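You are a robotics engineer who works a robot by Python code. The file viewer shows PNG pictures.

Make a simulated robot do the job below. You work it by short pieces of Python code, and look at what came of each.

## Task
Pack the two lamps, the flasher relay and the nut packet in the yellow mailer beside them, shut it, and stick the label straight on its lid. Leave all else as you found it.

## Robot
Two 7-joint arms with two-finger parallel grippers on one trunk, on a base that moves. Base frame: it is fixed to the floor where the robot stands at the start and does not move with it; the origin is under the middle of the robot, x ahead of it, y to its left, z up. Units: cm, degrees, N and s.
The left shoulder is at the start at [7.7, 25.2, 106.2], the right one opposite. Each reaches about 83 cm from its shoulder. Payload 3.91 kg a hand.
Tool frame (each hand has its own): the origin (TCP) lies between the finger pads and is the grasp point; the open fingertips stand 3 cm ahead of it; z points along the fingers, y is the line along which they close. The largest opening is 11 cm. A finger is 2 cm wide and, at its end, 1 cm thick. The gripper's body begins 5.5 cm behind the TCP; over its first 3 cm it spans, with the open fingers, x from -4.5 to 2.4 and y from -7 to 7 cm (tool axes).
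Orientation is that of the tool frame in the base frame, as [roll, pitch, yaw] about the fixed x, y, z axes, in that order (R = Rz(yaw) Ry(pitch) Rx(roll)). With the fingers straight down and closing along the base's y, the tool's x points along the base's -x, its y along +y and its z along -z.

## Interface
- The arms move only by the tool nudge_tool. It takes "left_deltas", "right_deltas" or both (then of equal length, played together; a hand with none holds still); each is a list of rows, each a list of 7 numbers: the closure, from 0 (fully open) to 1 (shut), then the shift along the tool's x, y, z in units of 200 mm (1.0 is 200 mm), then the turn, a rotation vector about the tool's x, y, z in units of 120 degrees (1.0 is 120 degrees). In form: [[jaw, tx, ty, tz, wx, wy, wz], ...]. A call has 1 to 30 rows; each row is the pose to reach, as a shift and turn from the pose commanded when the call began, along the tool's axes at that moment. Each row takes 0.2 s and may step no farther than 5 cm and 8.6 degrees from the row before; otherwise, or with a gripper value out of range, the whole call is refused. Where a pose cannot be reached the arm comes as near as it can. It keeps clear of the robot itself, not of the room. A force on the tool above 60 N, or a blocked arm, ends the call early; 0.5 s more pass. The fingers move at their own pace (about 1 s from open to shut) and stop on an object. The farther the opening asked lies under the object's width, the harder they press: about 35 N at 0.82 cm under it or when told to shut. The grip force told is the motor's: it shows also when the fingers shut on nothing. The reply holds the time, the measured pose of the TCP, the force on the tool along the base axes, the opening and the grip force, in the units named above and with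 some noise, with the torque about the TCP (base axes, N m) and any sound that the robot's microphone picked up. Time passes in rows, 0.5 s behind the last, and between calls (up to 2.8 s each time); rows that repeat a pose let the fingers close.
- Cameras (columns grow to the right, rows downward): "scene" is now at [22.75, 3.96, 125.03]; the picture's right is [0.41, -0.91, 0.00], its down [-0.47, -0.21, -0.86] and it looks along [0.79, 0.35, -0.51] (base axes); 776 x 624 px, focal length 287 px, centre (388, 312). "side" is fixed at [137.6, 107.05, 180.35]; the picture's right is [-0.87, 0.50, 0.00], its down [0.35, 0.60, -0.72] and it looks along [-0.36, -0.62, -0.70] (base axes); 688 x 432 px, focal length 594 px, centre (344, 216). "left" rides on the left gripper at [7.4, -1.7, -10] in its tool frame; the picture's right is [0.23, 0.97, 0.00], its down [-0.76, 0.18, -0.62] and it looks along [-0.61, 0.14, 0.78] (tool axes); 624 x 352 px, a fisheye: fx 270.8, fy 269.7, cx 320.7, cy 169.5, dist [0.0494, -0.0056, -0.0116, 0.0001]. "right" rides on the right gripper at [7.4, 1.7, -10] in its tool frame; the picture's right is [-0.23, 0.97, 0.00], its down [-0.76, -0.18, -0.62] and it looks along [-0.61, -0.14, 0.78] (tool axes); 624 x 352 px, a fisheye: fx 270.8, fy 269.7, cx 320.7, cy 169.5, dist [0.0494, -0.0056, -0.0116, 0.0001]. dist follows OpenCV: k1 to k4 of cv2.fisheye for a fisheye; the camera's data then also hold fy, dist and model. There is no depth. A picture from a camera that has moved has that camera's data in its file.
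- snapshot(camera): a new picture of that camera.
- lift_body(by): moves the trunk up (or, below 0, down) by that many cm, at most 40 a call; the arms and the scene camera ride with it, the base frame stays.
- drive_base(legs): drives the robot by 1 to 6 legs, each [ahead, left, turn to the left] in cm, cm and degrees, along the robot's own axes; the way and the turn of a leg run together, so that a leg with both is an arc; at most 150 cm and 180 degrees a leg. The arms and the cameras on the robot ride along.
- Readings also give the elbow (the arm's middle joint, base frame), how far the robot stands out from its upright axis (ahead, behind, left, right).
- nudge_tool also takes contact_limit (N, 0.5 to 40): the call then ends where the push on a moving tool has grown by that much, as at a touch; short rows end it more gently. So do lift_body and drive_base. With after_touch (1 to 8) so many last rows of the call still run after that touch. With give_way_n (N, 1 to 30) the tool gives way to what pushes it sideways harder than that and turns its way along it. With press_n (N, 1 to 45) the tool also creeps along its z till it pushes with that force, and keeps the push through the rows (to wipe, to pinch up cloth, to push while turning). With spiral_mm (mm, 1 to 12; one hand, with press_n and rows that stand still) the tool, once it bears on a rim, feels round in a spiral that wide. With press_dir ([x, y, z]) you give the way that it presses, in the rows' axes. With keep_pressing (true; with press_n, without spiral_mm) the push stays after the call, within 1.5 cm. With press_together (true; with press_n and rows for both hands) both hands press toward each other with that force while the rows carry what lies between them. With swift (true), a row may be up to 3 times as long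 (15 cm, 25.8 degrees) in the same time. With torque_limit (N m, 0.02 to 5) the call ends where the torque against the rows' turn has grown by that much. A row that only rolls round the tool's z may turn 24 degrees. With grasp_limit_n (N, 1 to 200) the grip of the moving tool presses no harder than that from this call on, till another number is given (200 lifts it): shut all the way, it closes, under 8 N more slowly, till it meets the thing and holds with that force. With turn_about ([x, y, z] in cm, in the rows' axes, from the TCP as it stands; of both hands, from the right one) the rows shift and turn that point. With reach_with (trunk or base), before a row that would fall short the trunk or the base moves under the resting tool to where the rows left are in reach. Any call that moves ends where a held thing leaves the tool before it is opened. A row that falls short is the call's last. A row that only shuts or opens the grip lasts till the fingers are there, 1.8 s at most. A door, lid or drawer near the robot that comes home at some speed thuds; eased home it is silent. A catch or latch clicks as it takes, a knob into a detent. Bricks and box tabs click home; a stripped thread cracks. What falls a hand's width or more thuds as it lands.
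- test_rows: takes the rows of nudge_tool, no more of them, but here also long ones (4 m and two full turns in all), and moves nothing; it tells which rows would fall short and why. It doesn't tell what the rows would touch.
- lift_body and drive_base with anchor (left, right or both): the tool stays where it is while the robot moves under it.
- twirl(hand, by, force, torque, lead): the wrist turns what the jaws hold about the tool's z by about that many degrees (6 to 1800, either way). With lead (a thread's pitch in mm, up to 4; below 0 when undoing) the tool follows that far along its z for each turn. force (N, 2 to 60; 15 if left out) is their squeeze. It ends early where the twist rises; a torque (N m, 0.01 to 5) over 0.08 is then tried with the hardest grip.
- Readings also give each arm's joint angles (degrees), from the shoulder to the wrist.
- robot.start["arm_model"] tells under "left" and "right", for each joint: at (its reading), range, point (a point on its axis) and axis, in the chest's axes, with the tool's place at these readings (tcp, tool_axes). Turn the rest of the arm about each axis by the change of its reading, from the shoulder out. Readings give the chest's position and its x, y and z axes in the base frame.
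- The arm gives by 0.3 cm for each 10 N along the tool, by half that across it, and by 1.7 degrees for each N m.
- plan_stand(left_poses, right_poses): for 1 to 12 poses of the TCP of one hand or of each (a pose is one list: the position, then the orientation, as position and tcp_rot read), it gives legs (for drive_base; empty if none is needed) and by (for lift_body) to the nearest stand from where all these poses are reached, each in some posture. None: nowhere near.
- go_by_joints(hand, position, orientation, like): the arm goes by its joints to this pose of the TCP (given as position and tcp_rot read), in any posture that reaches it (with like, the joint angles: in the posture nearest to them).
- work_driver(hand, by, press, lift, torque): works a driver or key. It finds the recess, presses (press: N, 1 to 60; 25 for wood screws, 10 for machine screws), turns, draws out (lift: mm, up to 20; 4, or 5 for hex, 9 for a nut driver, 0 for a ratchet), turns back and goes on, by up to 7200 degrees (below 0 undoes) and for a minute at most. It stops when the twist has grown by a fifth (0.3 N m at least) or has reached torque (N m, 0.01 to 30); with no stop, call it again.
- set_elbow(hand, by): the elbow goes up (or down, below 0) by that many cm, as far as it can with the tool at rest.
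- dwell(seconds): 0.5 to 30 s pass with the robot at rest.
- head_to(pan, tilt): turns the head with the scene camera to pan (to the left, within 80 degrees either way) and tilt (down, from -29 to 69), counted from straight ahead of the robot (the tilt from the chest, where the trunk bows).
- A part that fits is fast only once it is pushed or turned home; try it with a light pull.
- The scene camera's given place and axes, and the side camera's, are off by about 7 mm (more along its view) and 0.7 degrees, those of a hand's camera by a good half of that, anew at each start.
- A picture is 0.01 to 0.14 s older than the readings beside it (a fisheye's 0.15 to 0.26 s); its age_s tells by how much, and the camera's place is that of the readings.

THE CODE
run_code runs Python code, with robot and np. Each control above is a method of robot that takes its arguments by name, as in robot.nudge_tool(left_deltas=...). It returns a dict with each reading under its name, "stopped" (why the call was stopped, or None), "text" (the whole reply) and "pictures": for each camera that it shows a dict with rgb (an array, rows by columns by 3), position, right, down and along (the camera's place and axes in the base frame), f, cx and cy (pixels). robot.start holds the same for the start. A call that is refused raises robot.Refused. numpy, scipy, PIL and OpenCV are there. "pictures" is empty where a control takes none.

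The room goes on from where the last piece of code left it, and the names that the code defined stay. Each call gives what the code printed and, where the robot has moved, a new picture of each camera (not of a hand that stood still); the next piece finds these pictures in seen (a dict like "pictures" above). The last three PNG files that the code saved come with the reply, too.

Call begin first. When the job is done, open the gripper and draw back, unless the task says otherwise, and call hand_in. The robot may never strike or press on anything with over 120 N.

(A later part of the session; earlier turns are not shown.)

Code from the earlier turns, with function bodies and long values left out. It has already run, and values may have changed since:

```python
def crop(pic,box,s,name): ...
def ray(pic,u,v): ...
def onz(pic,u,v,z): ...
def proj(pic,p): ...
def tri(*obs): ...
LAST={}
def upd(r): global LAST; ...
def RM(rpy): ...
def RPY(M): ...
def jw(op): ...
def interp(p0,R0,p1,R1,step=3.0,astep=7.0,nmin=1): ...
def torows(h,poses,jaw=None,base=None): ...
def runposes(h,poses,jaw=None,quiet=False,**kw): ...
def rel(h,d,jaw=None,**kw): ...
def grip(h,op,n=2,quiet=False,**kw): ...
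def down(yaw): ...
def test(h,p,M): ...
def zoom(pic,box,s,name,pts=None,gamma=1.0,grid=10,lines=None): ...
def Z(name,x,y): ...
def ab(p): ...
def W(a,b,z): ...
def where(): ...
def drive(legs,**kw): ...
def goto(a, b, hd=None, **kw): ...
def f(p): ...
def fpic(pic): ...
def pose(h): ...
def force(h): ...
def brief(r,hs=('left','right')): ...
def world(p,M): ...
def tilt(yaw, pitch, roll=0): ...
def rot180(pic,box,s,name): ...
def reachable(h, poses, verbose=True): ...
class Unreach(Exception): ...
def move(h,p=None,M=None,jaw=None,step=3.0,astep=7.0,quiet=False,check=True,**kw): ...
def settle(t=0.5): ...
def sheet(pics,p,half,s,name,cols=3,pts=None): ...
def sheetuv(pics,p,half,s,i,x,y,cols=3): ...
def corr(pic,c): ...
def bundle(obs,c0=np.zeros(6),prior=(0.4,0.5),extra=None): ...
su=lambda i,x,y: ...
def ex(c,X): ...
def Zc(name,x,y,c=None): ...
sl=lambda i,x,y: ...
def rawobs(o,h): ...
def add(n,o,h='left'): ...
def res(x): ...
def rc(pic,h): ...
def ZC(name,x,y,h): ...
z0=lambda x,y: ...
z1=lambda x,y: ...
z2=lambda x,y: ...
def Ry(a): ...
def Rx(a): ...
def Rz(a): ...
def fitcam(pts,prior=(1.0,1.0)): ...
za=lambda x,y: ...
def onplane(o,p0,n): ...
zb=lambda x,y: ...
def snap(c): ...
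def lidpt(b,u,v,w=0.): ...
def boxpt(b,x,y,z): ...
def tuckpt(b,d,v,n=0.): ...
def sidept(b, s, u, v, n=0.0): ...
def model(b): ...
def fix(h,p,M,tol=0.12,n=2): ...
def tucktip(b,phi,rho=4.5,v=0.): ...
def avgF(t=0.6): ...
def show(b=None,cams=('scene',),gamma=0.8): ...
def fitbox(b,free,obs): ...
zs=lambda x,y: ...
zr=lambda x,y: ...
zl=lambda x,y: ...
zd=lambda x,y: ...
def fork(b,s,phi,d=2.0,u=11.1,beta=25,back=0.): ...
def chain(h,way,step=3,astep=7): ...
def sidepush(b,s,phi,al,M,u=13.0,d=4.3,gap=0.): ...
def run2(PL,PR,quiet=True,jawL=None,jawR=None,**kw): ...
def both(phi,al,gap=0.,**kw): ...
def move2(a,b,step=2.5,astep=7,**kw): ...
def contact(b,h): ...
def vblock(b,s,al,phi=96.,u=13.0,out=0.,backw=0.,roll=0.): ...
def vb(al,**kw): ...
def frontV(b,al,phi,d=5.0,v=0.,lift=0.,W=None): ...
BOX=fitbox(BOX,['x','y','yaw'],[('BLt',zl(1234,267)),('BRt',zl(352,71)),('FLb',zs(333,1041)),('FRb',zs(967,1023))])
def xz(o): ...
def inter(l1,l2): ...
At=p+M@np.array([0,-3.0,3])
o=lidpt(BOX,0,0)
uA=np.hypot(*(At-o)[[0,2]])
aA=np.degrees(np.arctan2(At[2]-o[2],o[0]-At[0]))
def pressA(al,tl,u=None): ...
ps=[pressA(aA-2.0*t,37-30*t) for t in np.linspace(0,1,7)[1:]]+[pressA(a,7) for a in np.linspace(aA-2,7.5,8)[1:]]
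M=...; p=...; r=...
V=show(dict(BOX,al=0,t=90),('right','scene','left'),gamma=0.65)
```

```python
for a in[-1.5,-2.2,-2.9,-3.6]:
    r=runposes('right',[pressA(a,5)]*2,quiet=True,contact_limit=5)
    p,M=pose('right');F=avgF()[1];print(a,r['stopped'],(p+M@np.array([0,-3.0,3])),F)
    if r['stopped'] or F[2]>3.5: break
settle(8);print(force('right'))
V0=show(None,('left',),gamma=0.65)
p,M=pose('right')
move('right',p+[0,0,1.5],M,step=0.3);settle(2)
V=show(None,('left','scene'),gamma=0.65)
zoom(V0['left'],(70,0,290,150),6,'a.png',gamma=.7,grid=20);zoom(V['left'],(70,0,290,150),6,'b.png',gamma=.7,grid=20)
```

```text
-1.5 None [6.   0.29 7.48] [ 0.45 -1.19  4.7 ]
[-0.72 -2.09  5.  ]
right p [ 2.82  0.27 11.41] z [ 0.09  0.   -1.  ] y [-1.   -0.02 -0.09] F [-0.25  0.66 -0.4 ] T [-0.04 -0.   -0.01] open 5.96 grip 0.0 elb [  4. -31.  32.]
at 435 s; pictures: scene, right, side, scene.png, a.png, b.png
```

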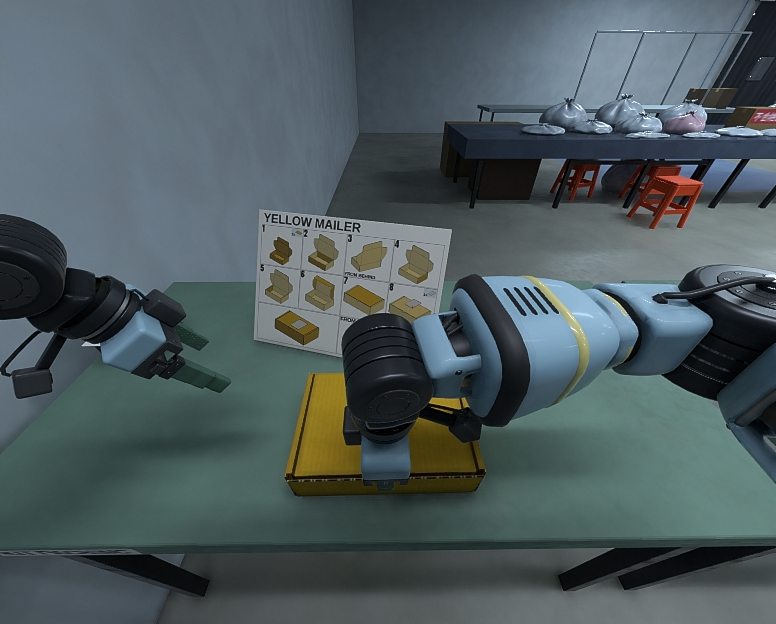

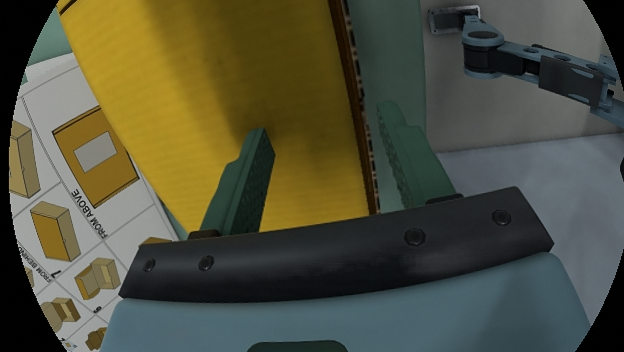

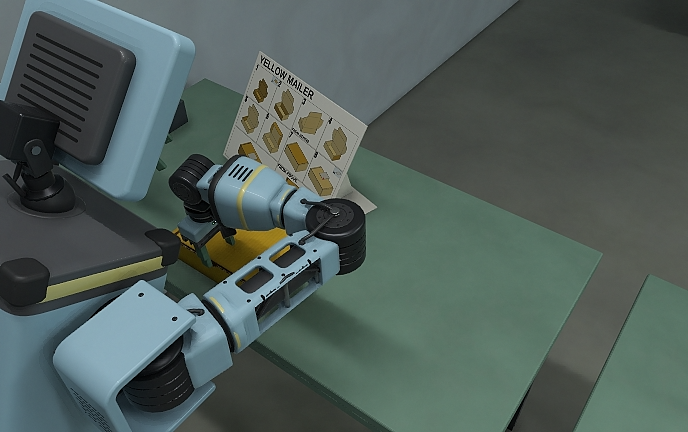

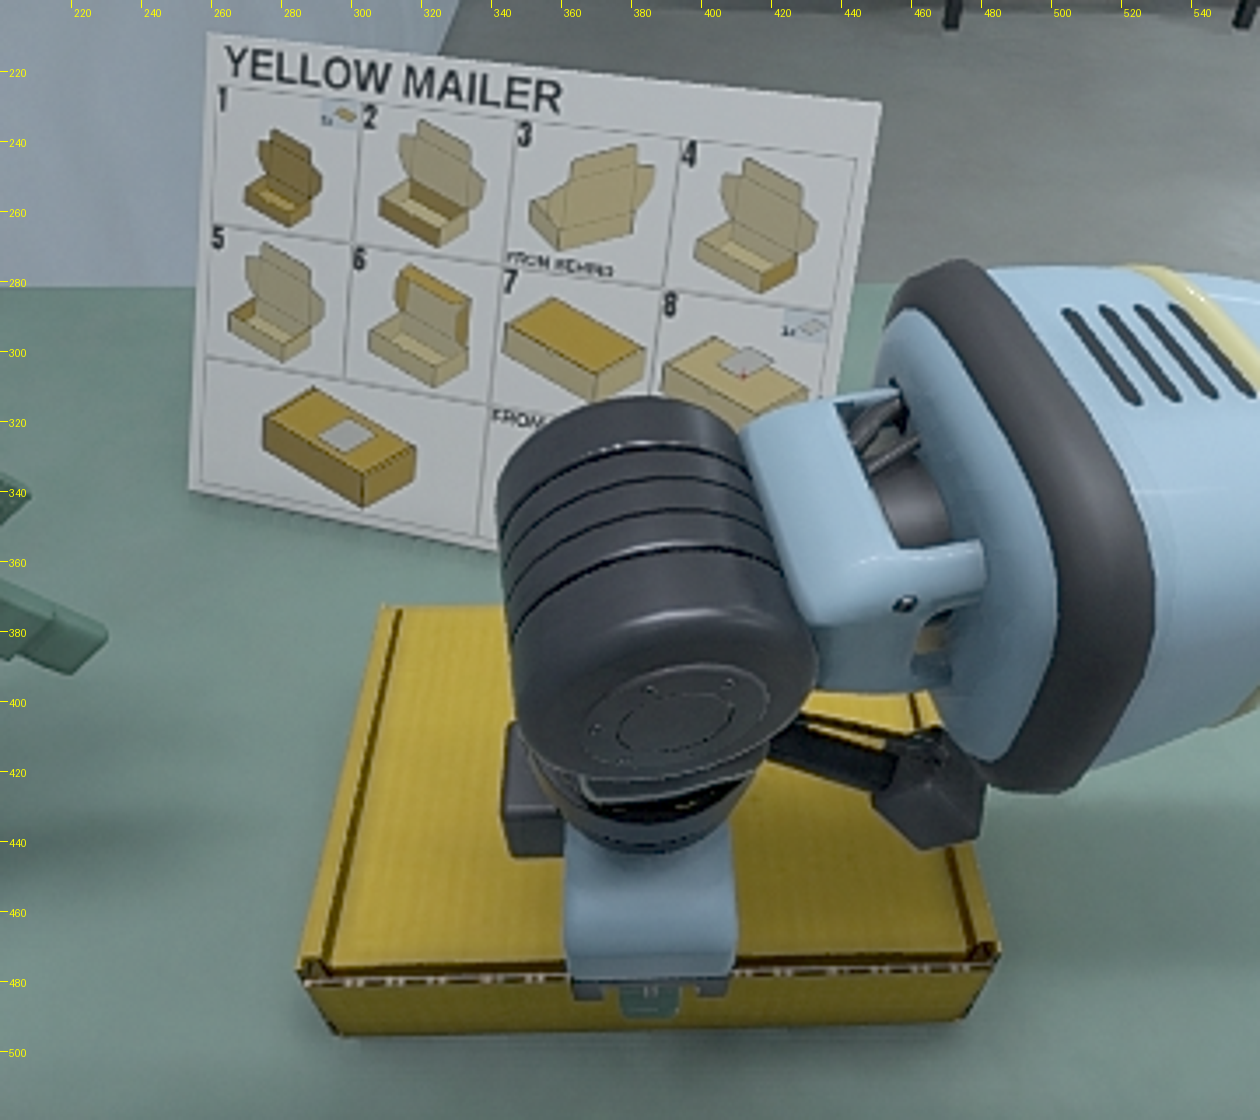

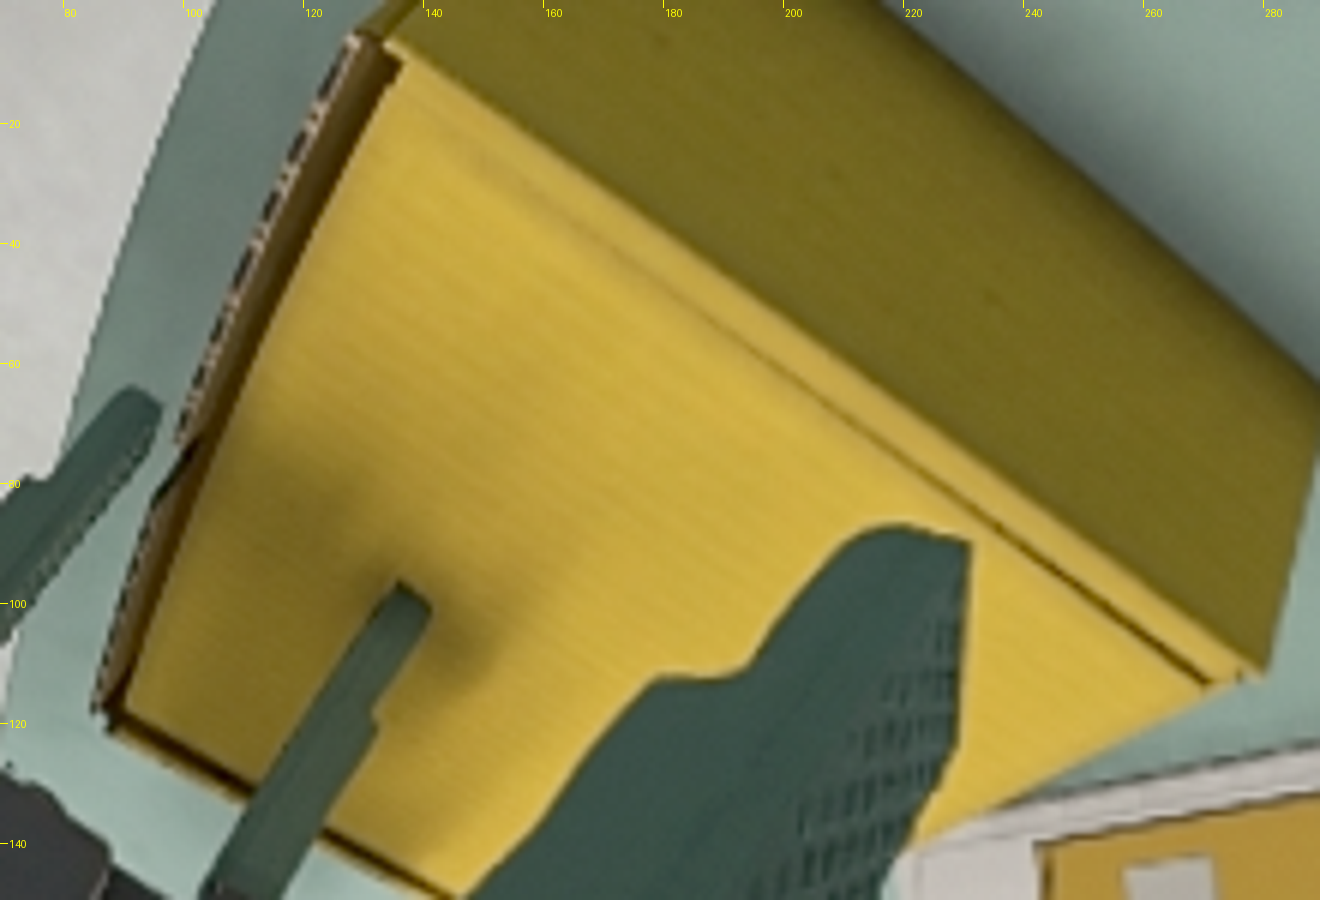

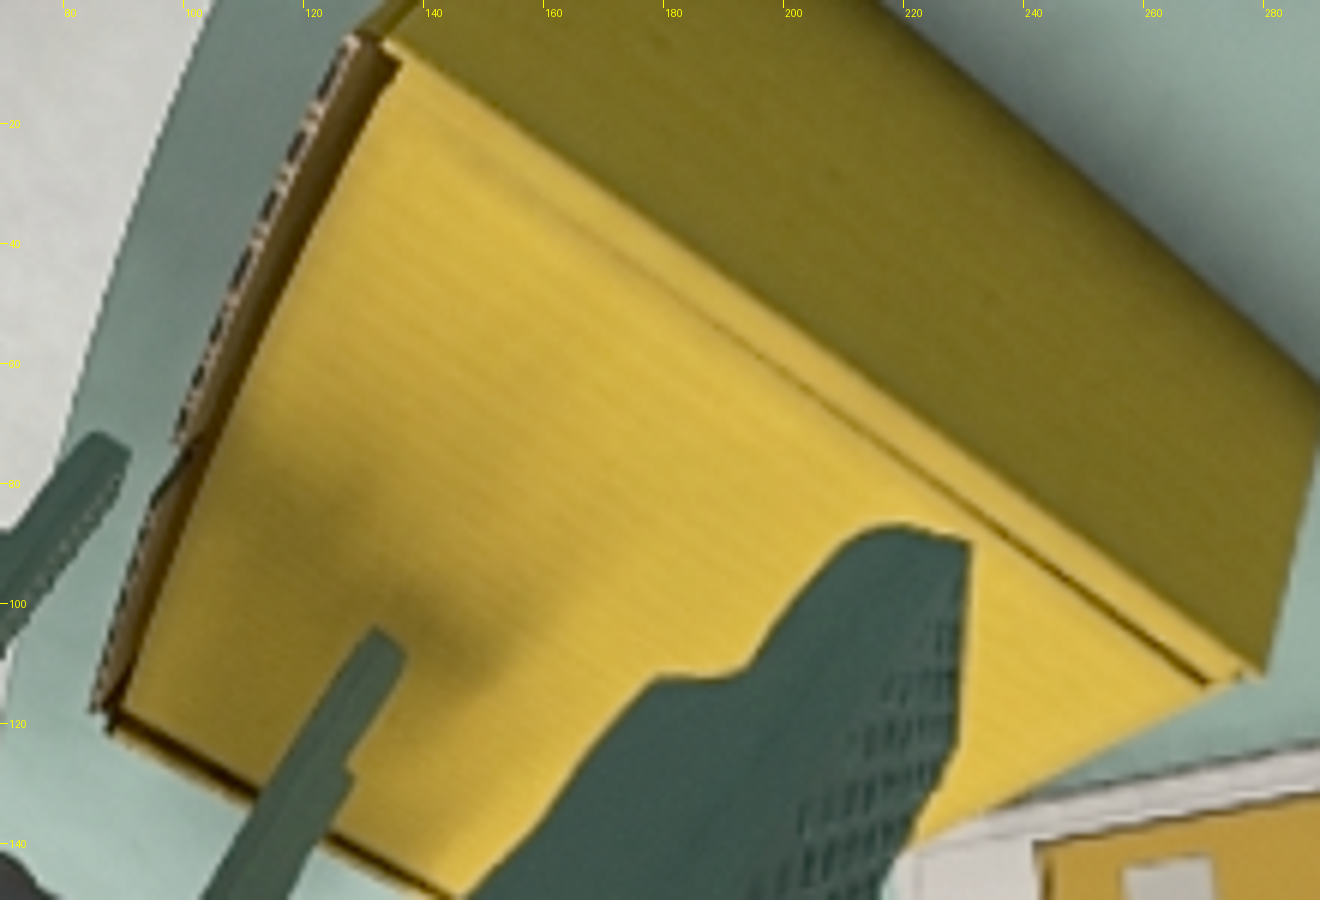

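```python
p,M=pose('right'); print(p,M)
r=move('right',p+np.array([0,0,6.0]),M)
print(brief(LAST))
show(None,('scene','side','left'))
```

```text
[ 2.83  0.27 11.4 ] [[ 0.02 -1.    0.09]
 [-1.   -0.02  0.  ]
 [-0.   -0.09 -1.  ]]
right p [ 2.86  0.41 17.48] z [ 0.09  0.   -1.  ] y [-1.   -0.02 -0.09] F [ 0.94 -0.1   0.3 ] T [-0.03 -0.04 -0.02] open 5.96 grip 0.0 elb [  4. -30.  35.]
left p [11.95 25.93 19.85] z [ 0.28 -0.33 -0.9 ] y [ 0.76  0.65 -0.  ] F [0.05 1.08 0.2 ] T [ 0.02  0.04 -0.01] open 8.98 grip 0.0 elb [-13.  54.  29.]
right p [ 2.86  0.41 17.48] z [ 0.09  0.   -1.  ] y [-1.   -0.02 -0.09] F [ 0.94 -0.1   0.3 ] T [-0.03 -0.04 -0.02] open 5.96 grip 0.0 elb [  4. -30.  35.]
None
at 435 s; pictures: scene, right, side, scene.png, side.png, left.png
```

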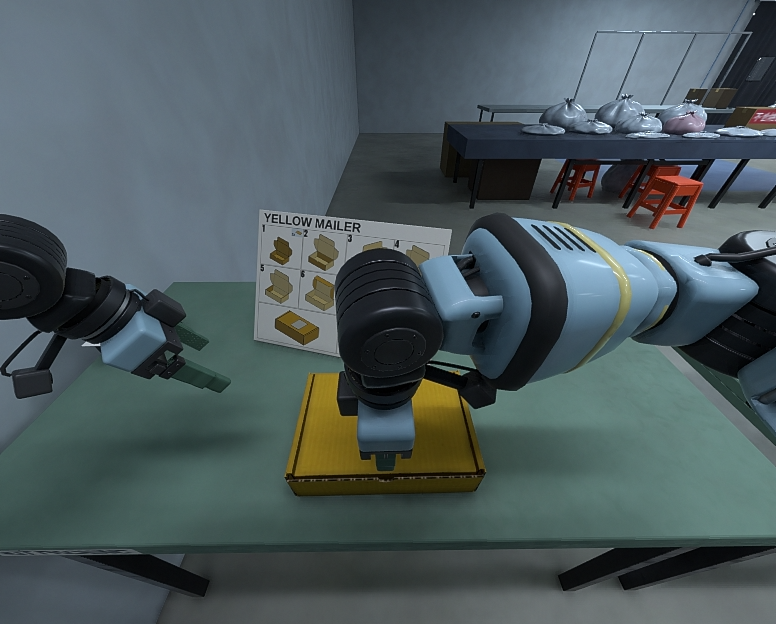

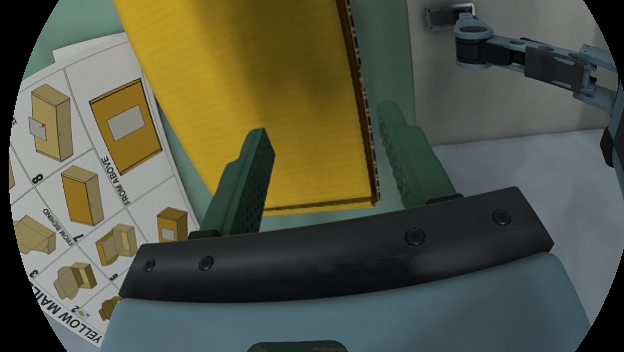

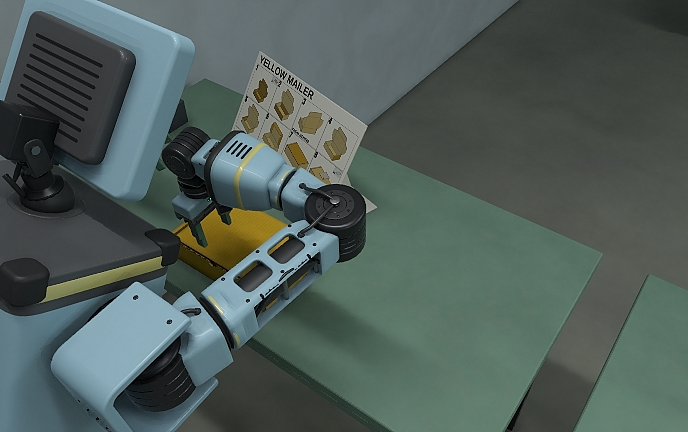

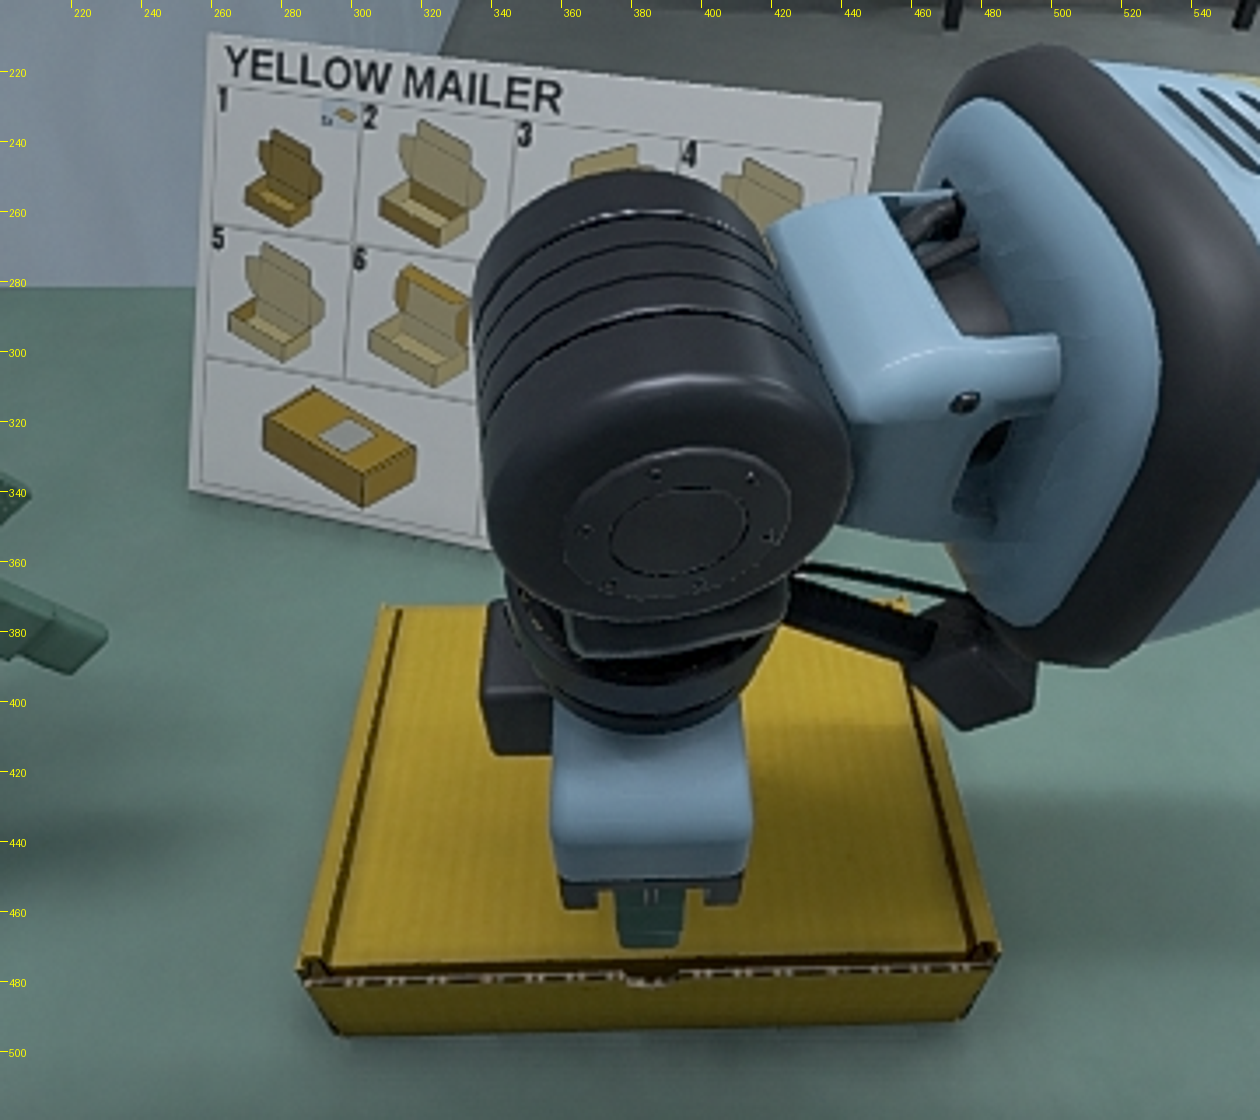

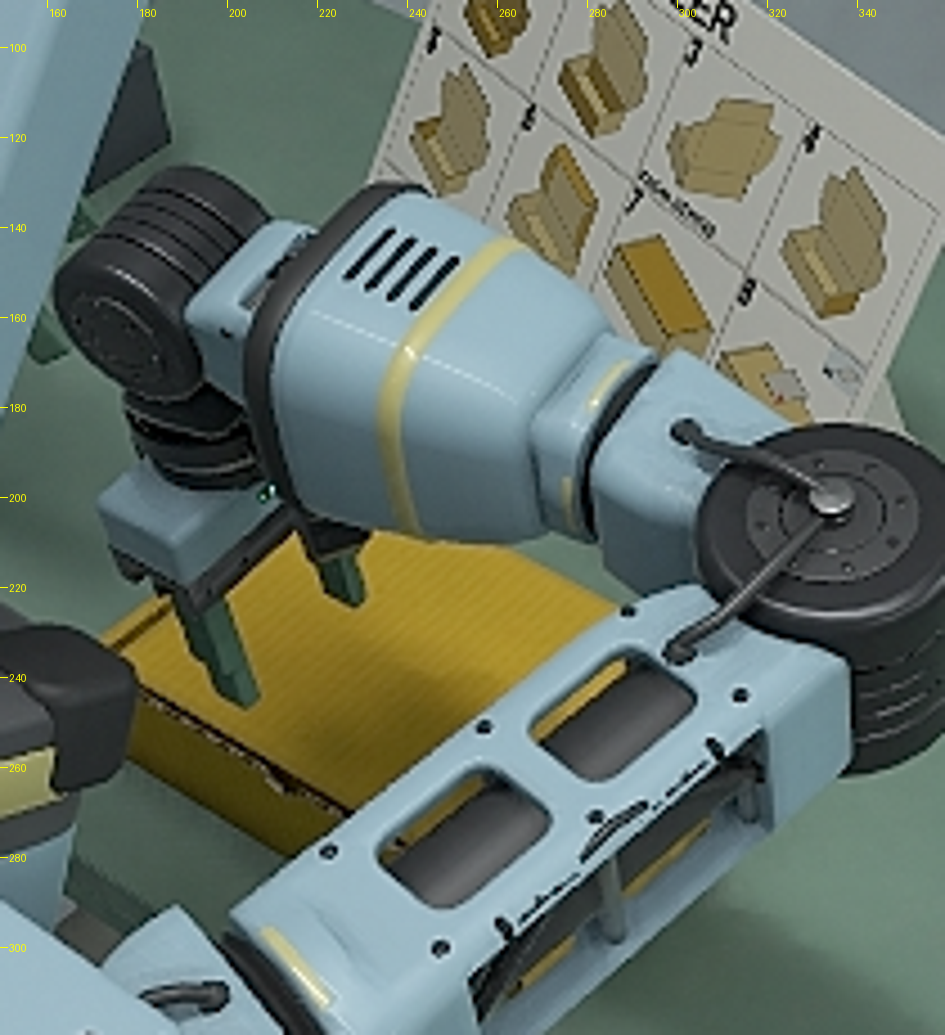

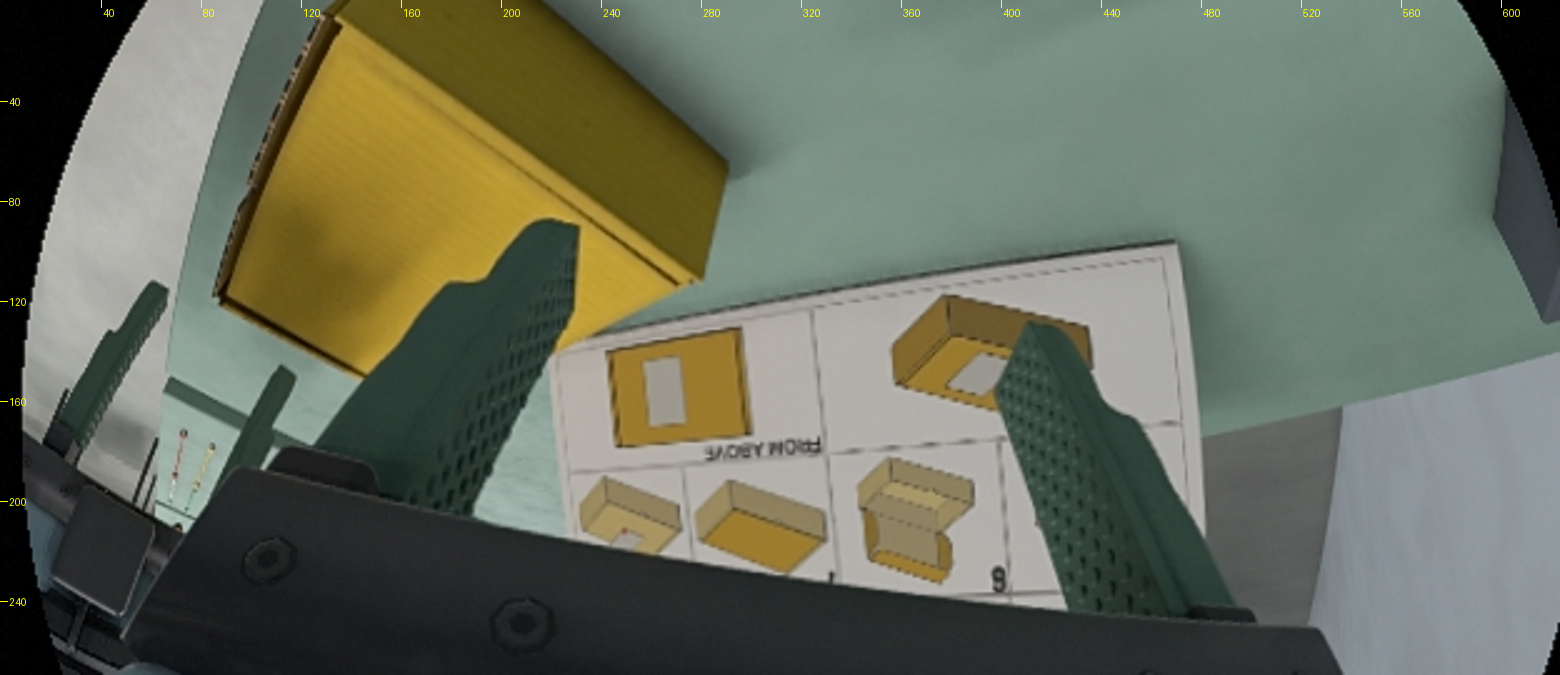

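```python
import cv2
from PIL import Image
def rect(pic,o,ex,ey,W,H,s,name=None,gamma=0.8):
    # o: top-left 3D; ex, ey unit vectors; W,H cm; s px/cm
    xs=np.arange(int(W*s))/s; ys=np.arange(int(H*s))/s
    X,Y=np.meshgrid(xs,ys)
    P=np.array(o)[None,None]+X[...,None]*np.array(ex)+Y[...,None]*np.array(ey)
    # coarse grid proj
    gx=np.linspace(0,X.shape[1]-1,41); gy=np.linspace(0,X.shape[0]-1,41)
    U=np.zeros((41,41));V=np.zeros((41,41))
    for i,y in enumerate(gy):
        for j,x in enumerate(gx):
            u=proj(pic,np.array(o)+x/s*np.array(ex)+y/s*np.array(ey)); U[i,j]=u[0];V[i,j]=u[1]
    from scipy.interpolate import RectBivariateSpline as RB
    mu=RB(gy,gx,U)(np.arange(X.shape[0]),np.arange(X.shape[1])).astype(np.float32)
    mv=RB(gy,gx,V)(np.arange(X.shape[0]),np.arange(X.shape[1])).astype(np.float32)
    im=cv2.remap(np.ascontiguousarray(pic['rgb']),mu,mv,cv2.INTER_CUBIC)
    im=(255*(im/255.)**gamma).astype(np.uint8)
    if name: Image.fromarray(im).save(name)
    return im
pl=snap('left'); pr=snap('right')
BLb=np.array([34.4,31.5,0]);BRb=np.array([24,-9.7,0]);BLt=np.array([50,28.3,26.]);BRt=np.array([38.5,-13,26.])
ex=(BRb-BLb);W=np.linalg.norm(ex);ex/=W; ey=(BLb-BLt); ey-=ex*(ey@ex);H=np.linalg.norm(ey);ey/=H
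print(W,H)
rect(pl,BLt-ex-ey,ex,ey,W+2,H+2,28,'bl.png')
rect(pr,BLt-ex-ey,ex,ey,W+2,H+2,28,'br.png')
zoom(pr,(220,0,440,230),5,'fr.png',gamma=0.7)
```

```text
42.49235225308197 30.48094765812491
at 435 s; pictures: bl.png, br.png, fr.png
```

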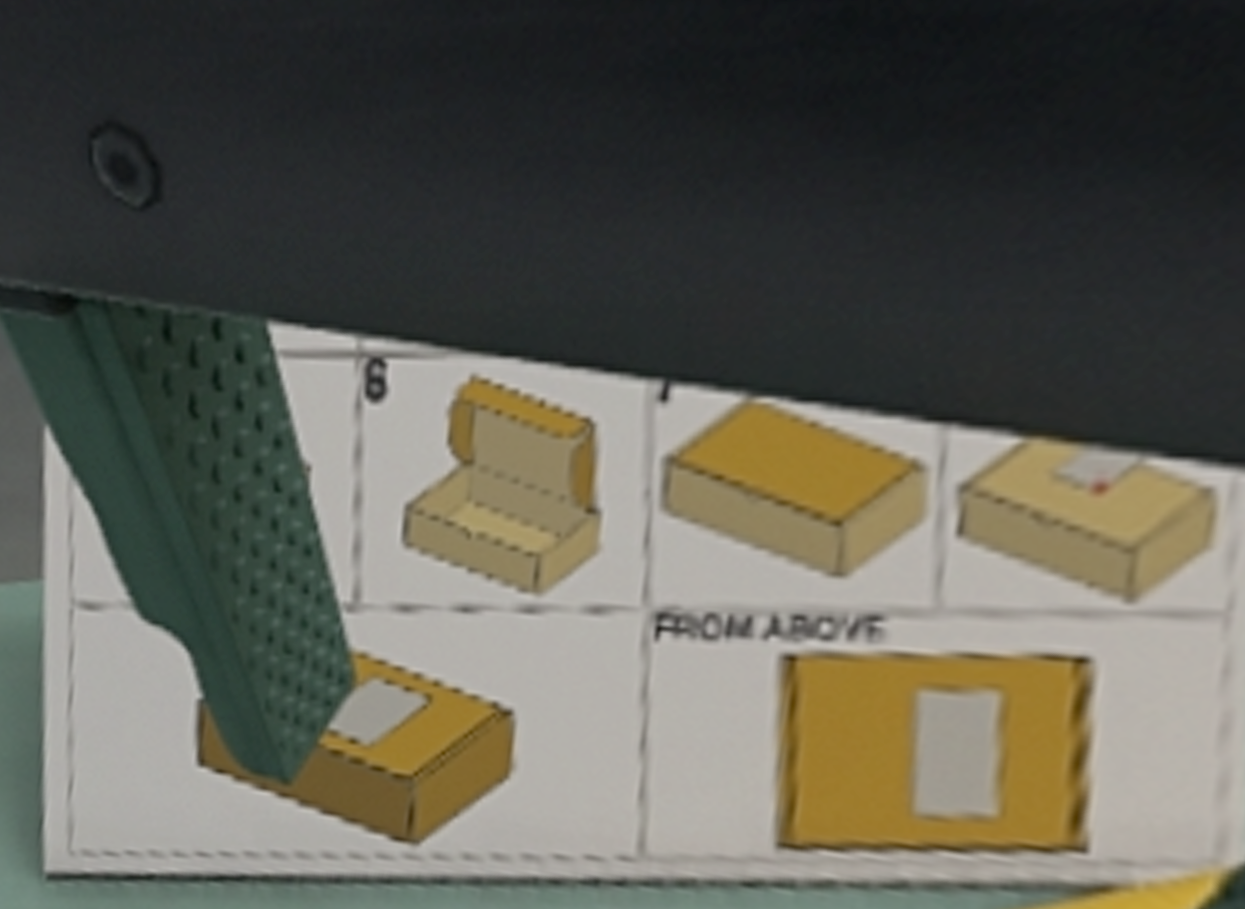

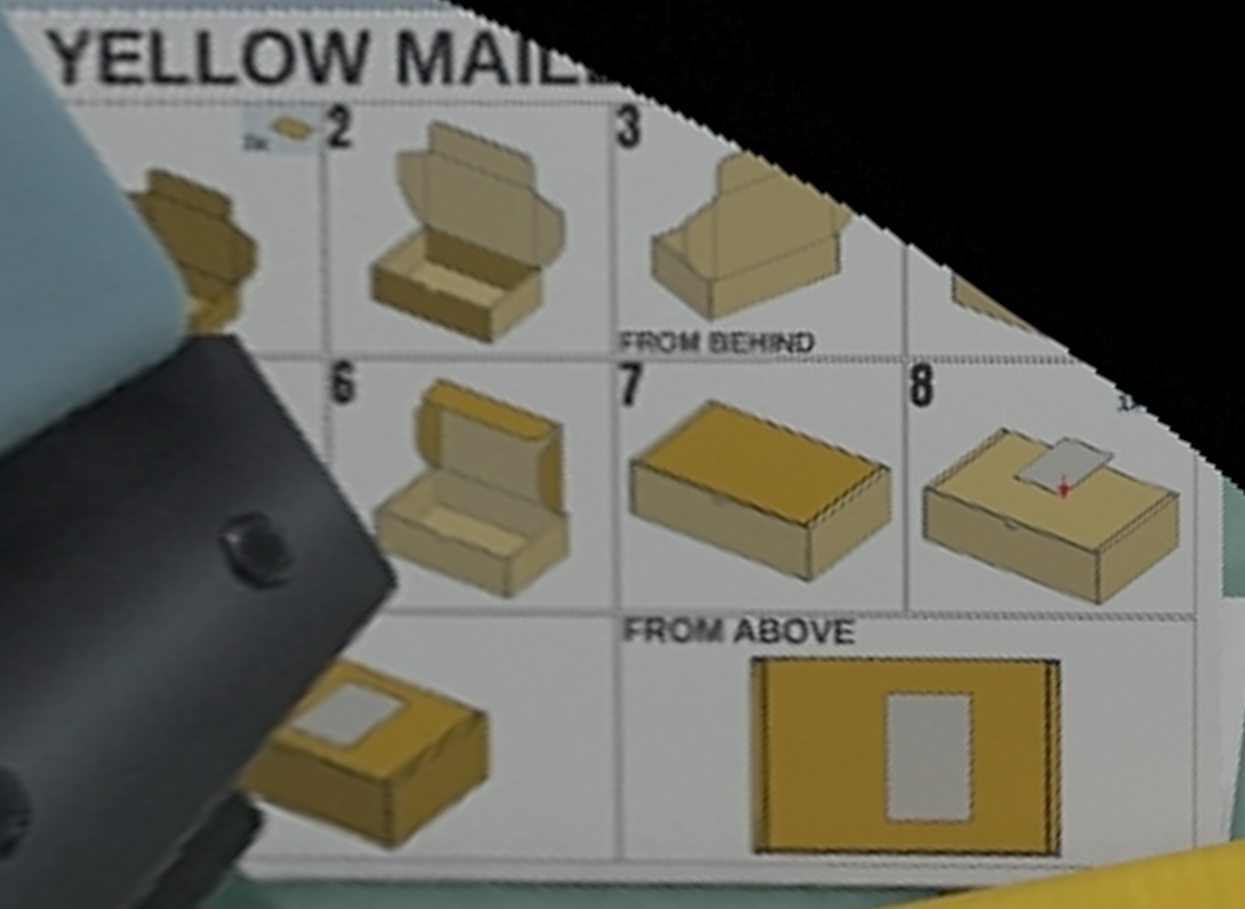

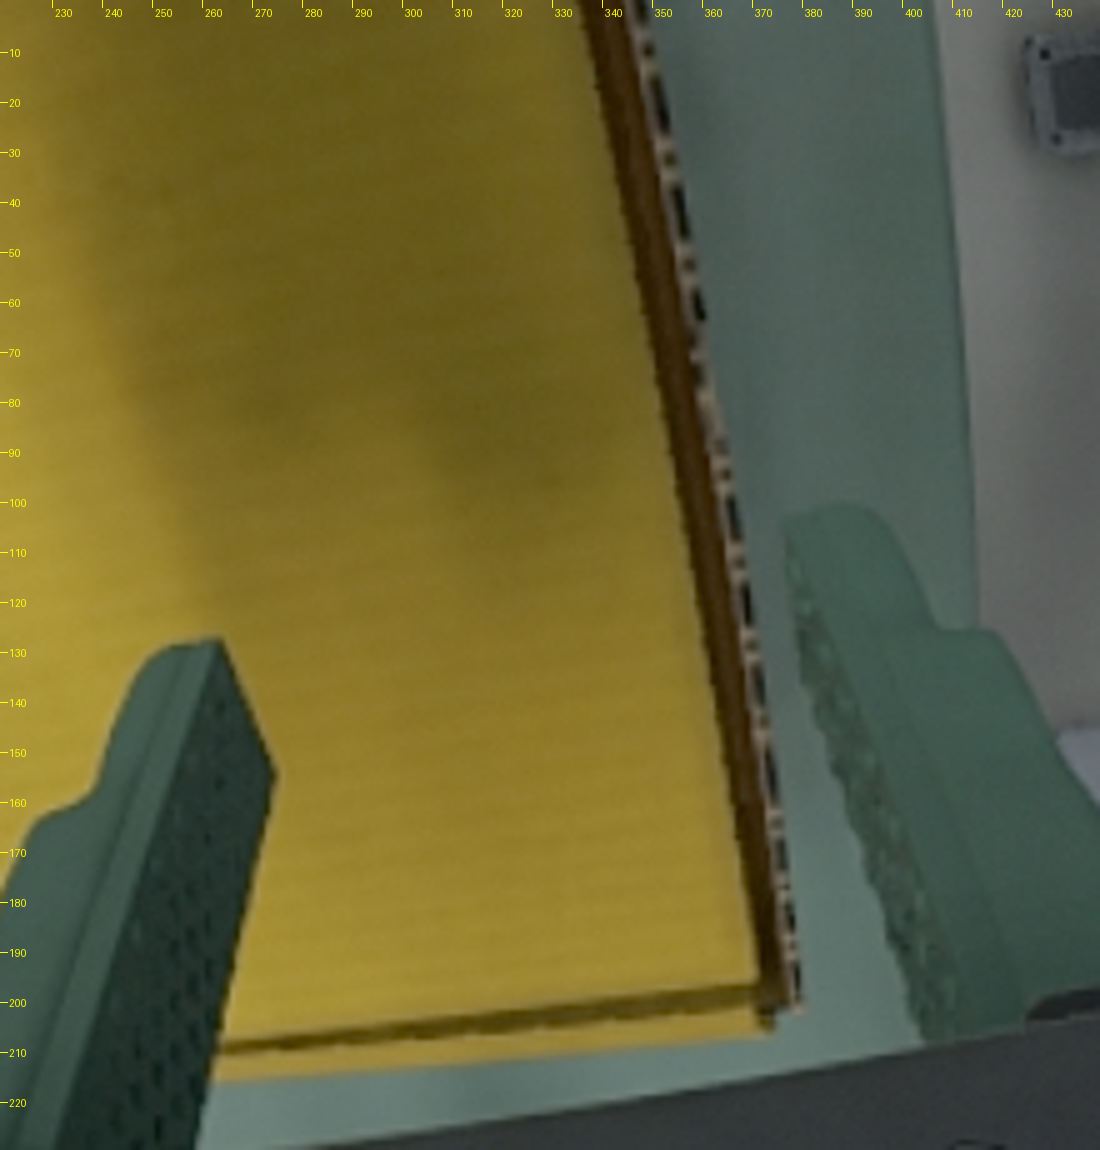

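```python
Mp=Rz(0.6)@Ry(-5)@down(90)
move('right',np.array([-2.2,-3,15.0]),Mp,jaw=jw(0.6))
move('right',np.array([-2.2,-3,9.5]),Mp,contact_limit=4)
F0=avgF(); print(F0)
for x in (-1.2,-0.9,-0.6,-0.3,0.0):
    move('right',np.array([x,-3,9.5]),Mp,quiet=True,step=0.5)
    print(x,pose('right')[0],avgF())
pr=snap('right'); zoom(pr,(220,0,440,230),4,'fr.png',gamma=0.7)
show(None,('scene','left'))
```

```text
right p [-2.32 -3.01 14.86] z [ 0.09  0.   -1.  ] y [-1.   -0.01 -0.09] F [-0.26  0.88 -0.1 ] T [-0.04 -0.   -0.02] open 3.59 grip 0.1 elb [  3. -34.  34.]
right p [-2.1  -3.23  9.58] z [ 0.09  0.   -1.  ] y [-1.   -0.01 -0.09] F [-0.02  0.45 -0.1 ] T [-0.03  0.01 -0.03] open 0.57 grip 0.1 elb [  3. -33.  31.]
(array([-0.11, -0.72, -0.3 ]), array([ 0.  , -1.21, -0.4 ]), array([0.02, 0.02, 0.  ]), array([ 0.01, -0.02,  0.01]))
-1.2 [-1.27 -2.94  9.6 ] (array([-0.13, -0.05,  0.1 ]), array([-0.3 , -0.41,  0.  ]), array([-0.  ,  0.01,  0.02]), array([0.03, 0.01, 0.02]))
-0.9 [-0.85 -3.16  9.47] (array([-0.32,  0.26, -0.1 ]), array([-0.73,  0.33, -0.9 ]), array([-0.  ,  0.02, -0.01]), array([0.01, 0.04, 0.02]))
-0.6 [-0.58 -2.84  9.53] (array([ 0.63, -0.06,  0.2 ]), array([-1.93, -0.88,  0.7 ]), array([-0.  ,  0.01, -0.03]), array([-0.04,  0.04, -0.02]))
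-0.3 [-0.43 -2.96  9.39] (array([-1.09,  0.49, -0.4 ]), array([-2.67, -0.33,  2.2 ]), array([ 0.  , -0.02, -0.02]), array([0.06, 0.04, 0.04]))
0.0 [ 0.06 -2.9   9.51] (array([ 0.92,  0.57, -0.2 ]), array([-0.26, -1.31,  1.  ]), array([-0.02, -0.01, -0.02]), array([-0.02, -0.02, -0.02]))
at 446 s; pictures: scene, right, side, fr.png, scene.png, left.png
```

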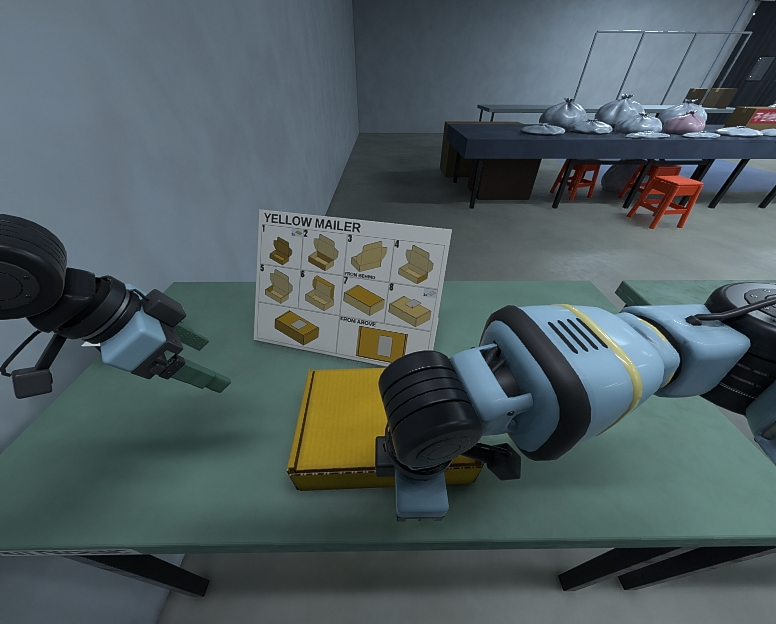

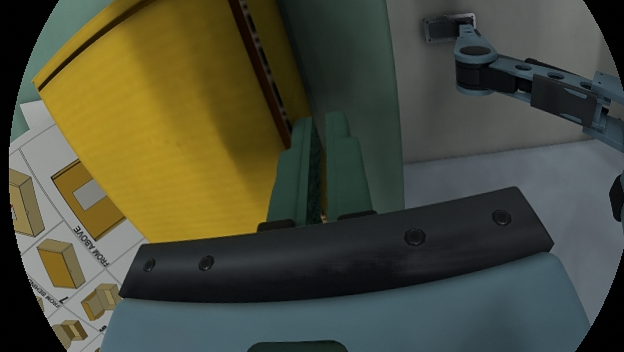

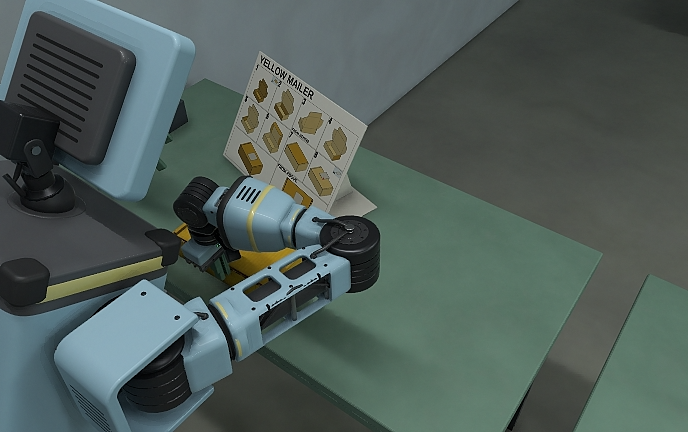

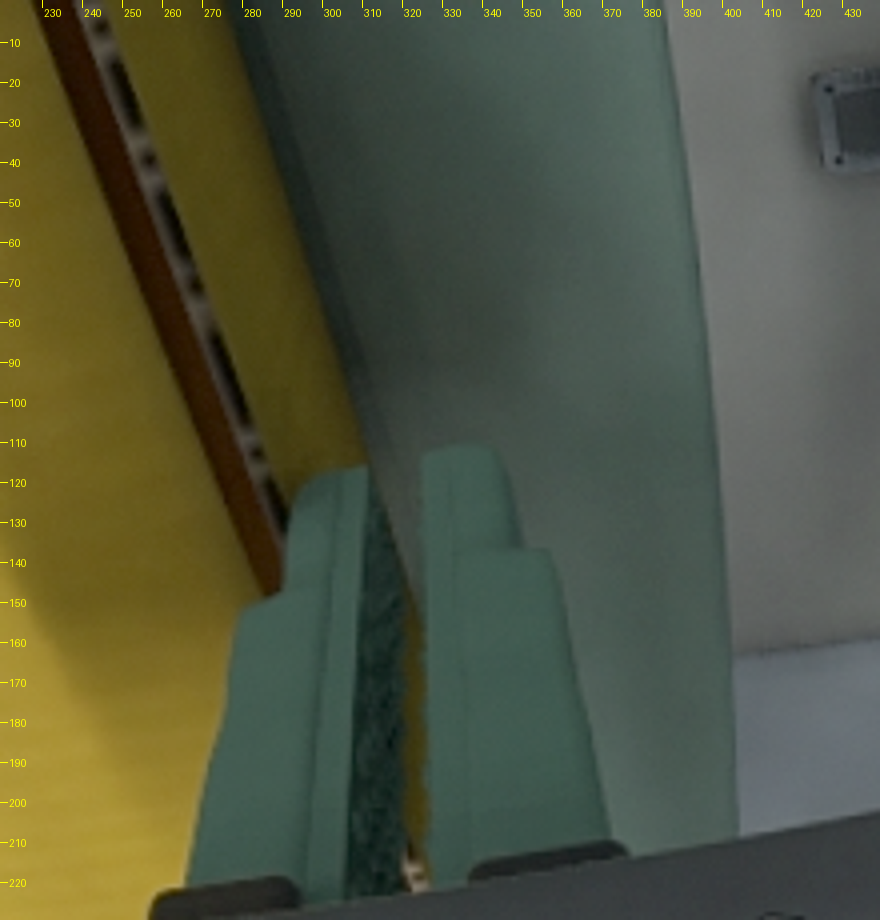

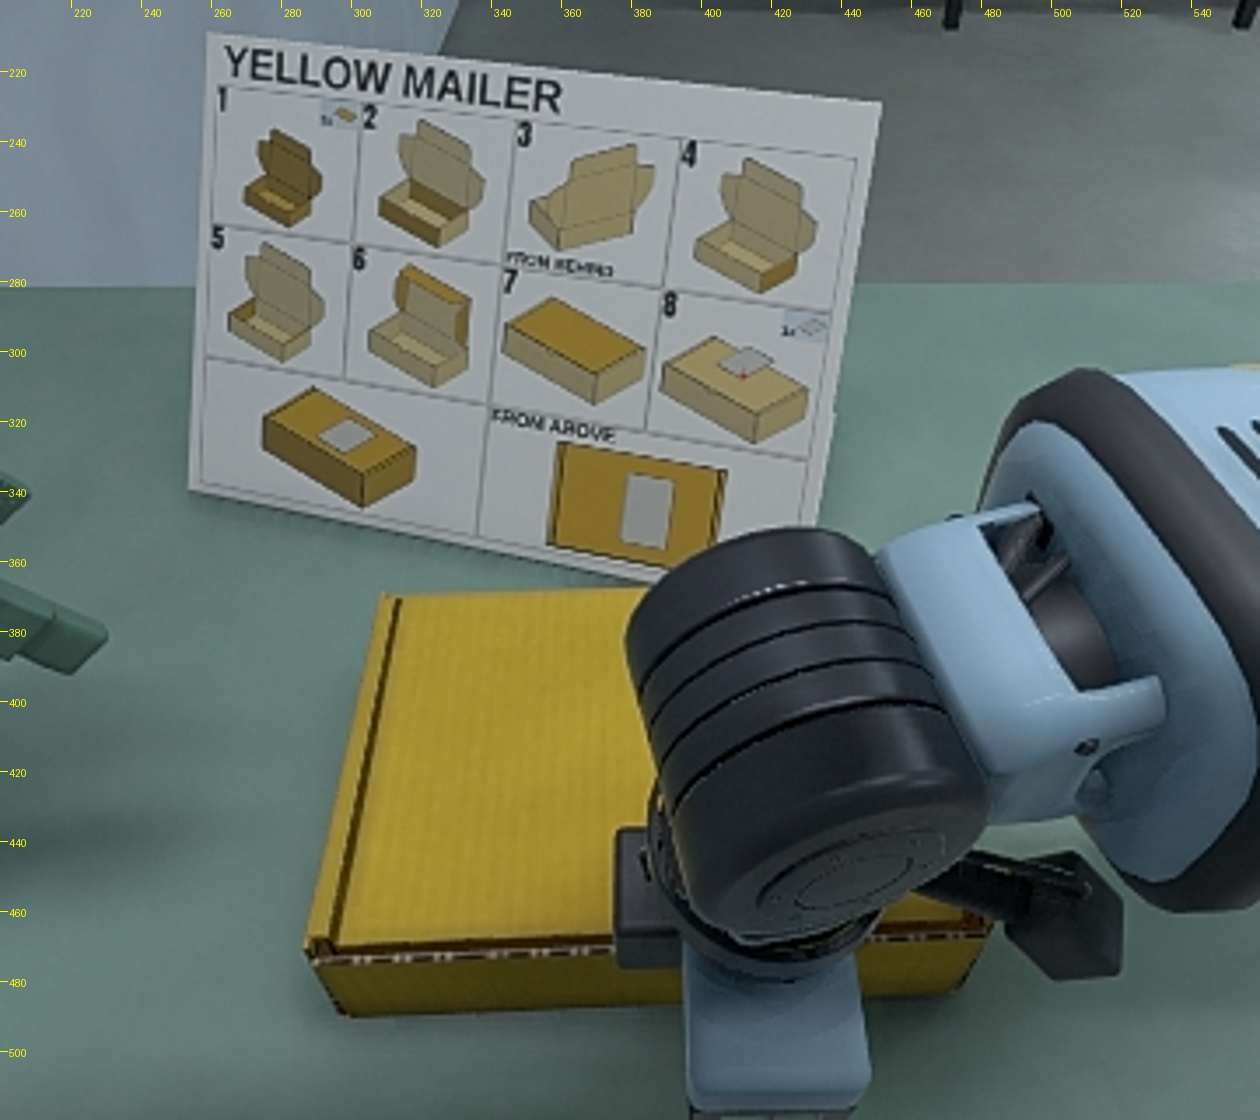

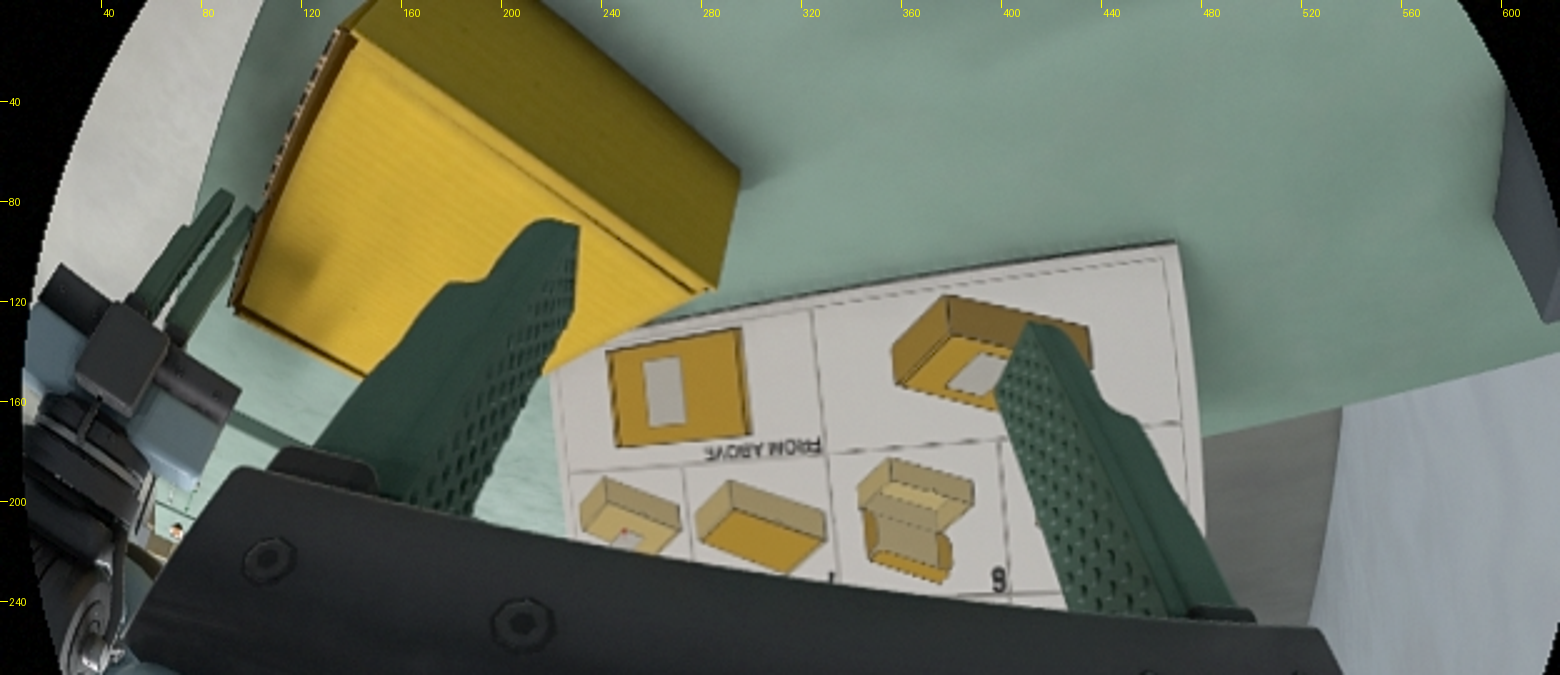

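```python
move('right',np.array([-1.2,-3,9.5]),Mp,quiet=True)
show(None,('scene','left'))
import inspect
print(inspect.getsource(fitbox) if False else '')
ps=snap('scene'); pl=snap('left')
zoom(ps,(275,355,405,505),8,'s2.png',gamma=0.8)
zoom(pl,(80,0,320,160),6,'l2.png',gamma=0.8)
print(BOX)
for nm,pt in dict(BLt=(0,13.8,7.7),FLt=(-17.45,13.8,7.7),FLb=(-17.45,13.8,0),BLb=(0,13.8,0)).items():
    P=boxpt(BOX,*pt); print(nm,P,proj(ps,P),proj(pl,P))
```

```text
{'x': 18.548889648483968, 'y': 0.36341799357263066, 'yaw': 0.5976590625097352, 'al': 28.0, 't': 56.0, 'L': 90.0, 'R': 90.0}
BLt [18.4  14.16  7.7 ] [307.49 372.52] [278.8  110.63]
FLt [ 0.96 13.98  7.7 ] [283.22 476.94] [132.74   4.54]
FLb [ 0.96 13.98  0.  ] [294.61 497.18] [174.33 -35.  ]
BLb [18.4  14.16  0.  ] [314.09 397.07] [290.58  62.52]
at 446 s; pictures: scene, right, side, left.png, s2.png, l2.png
```

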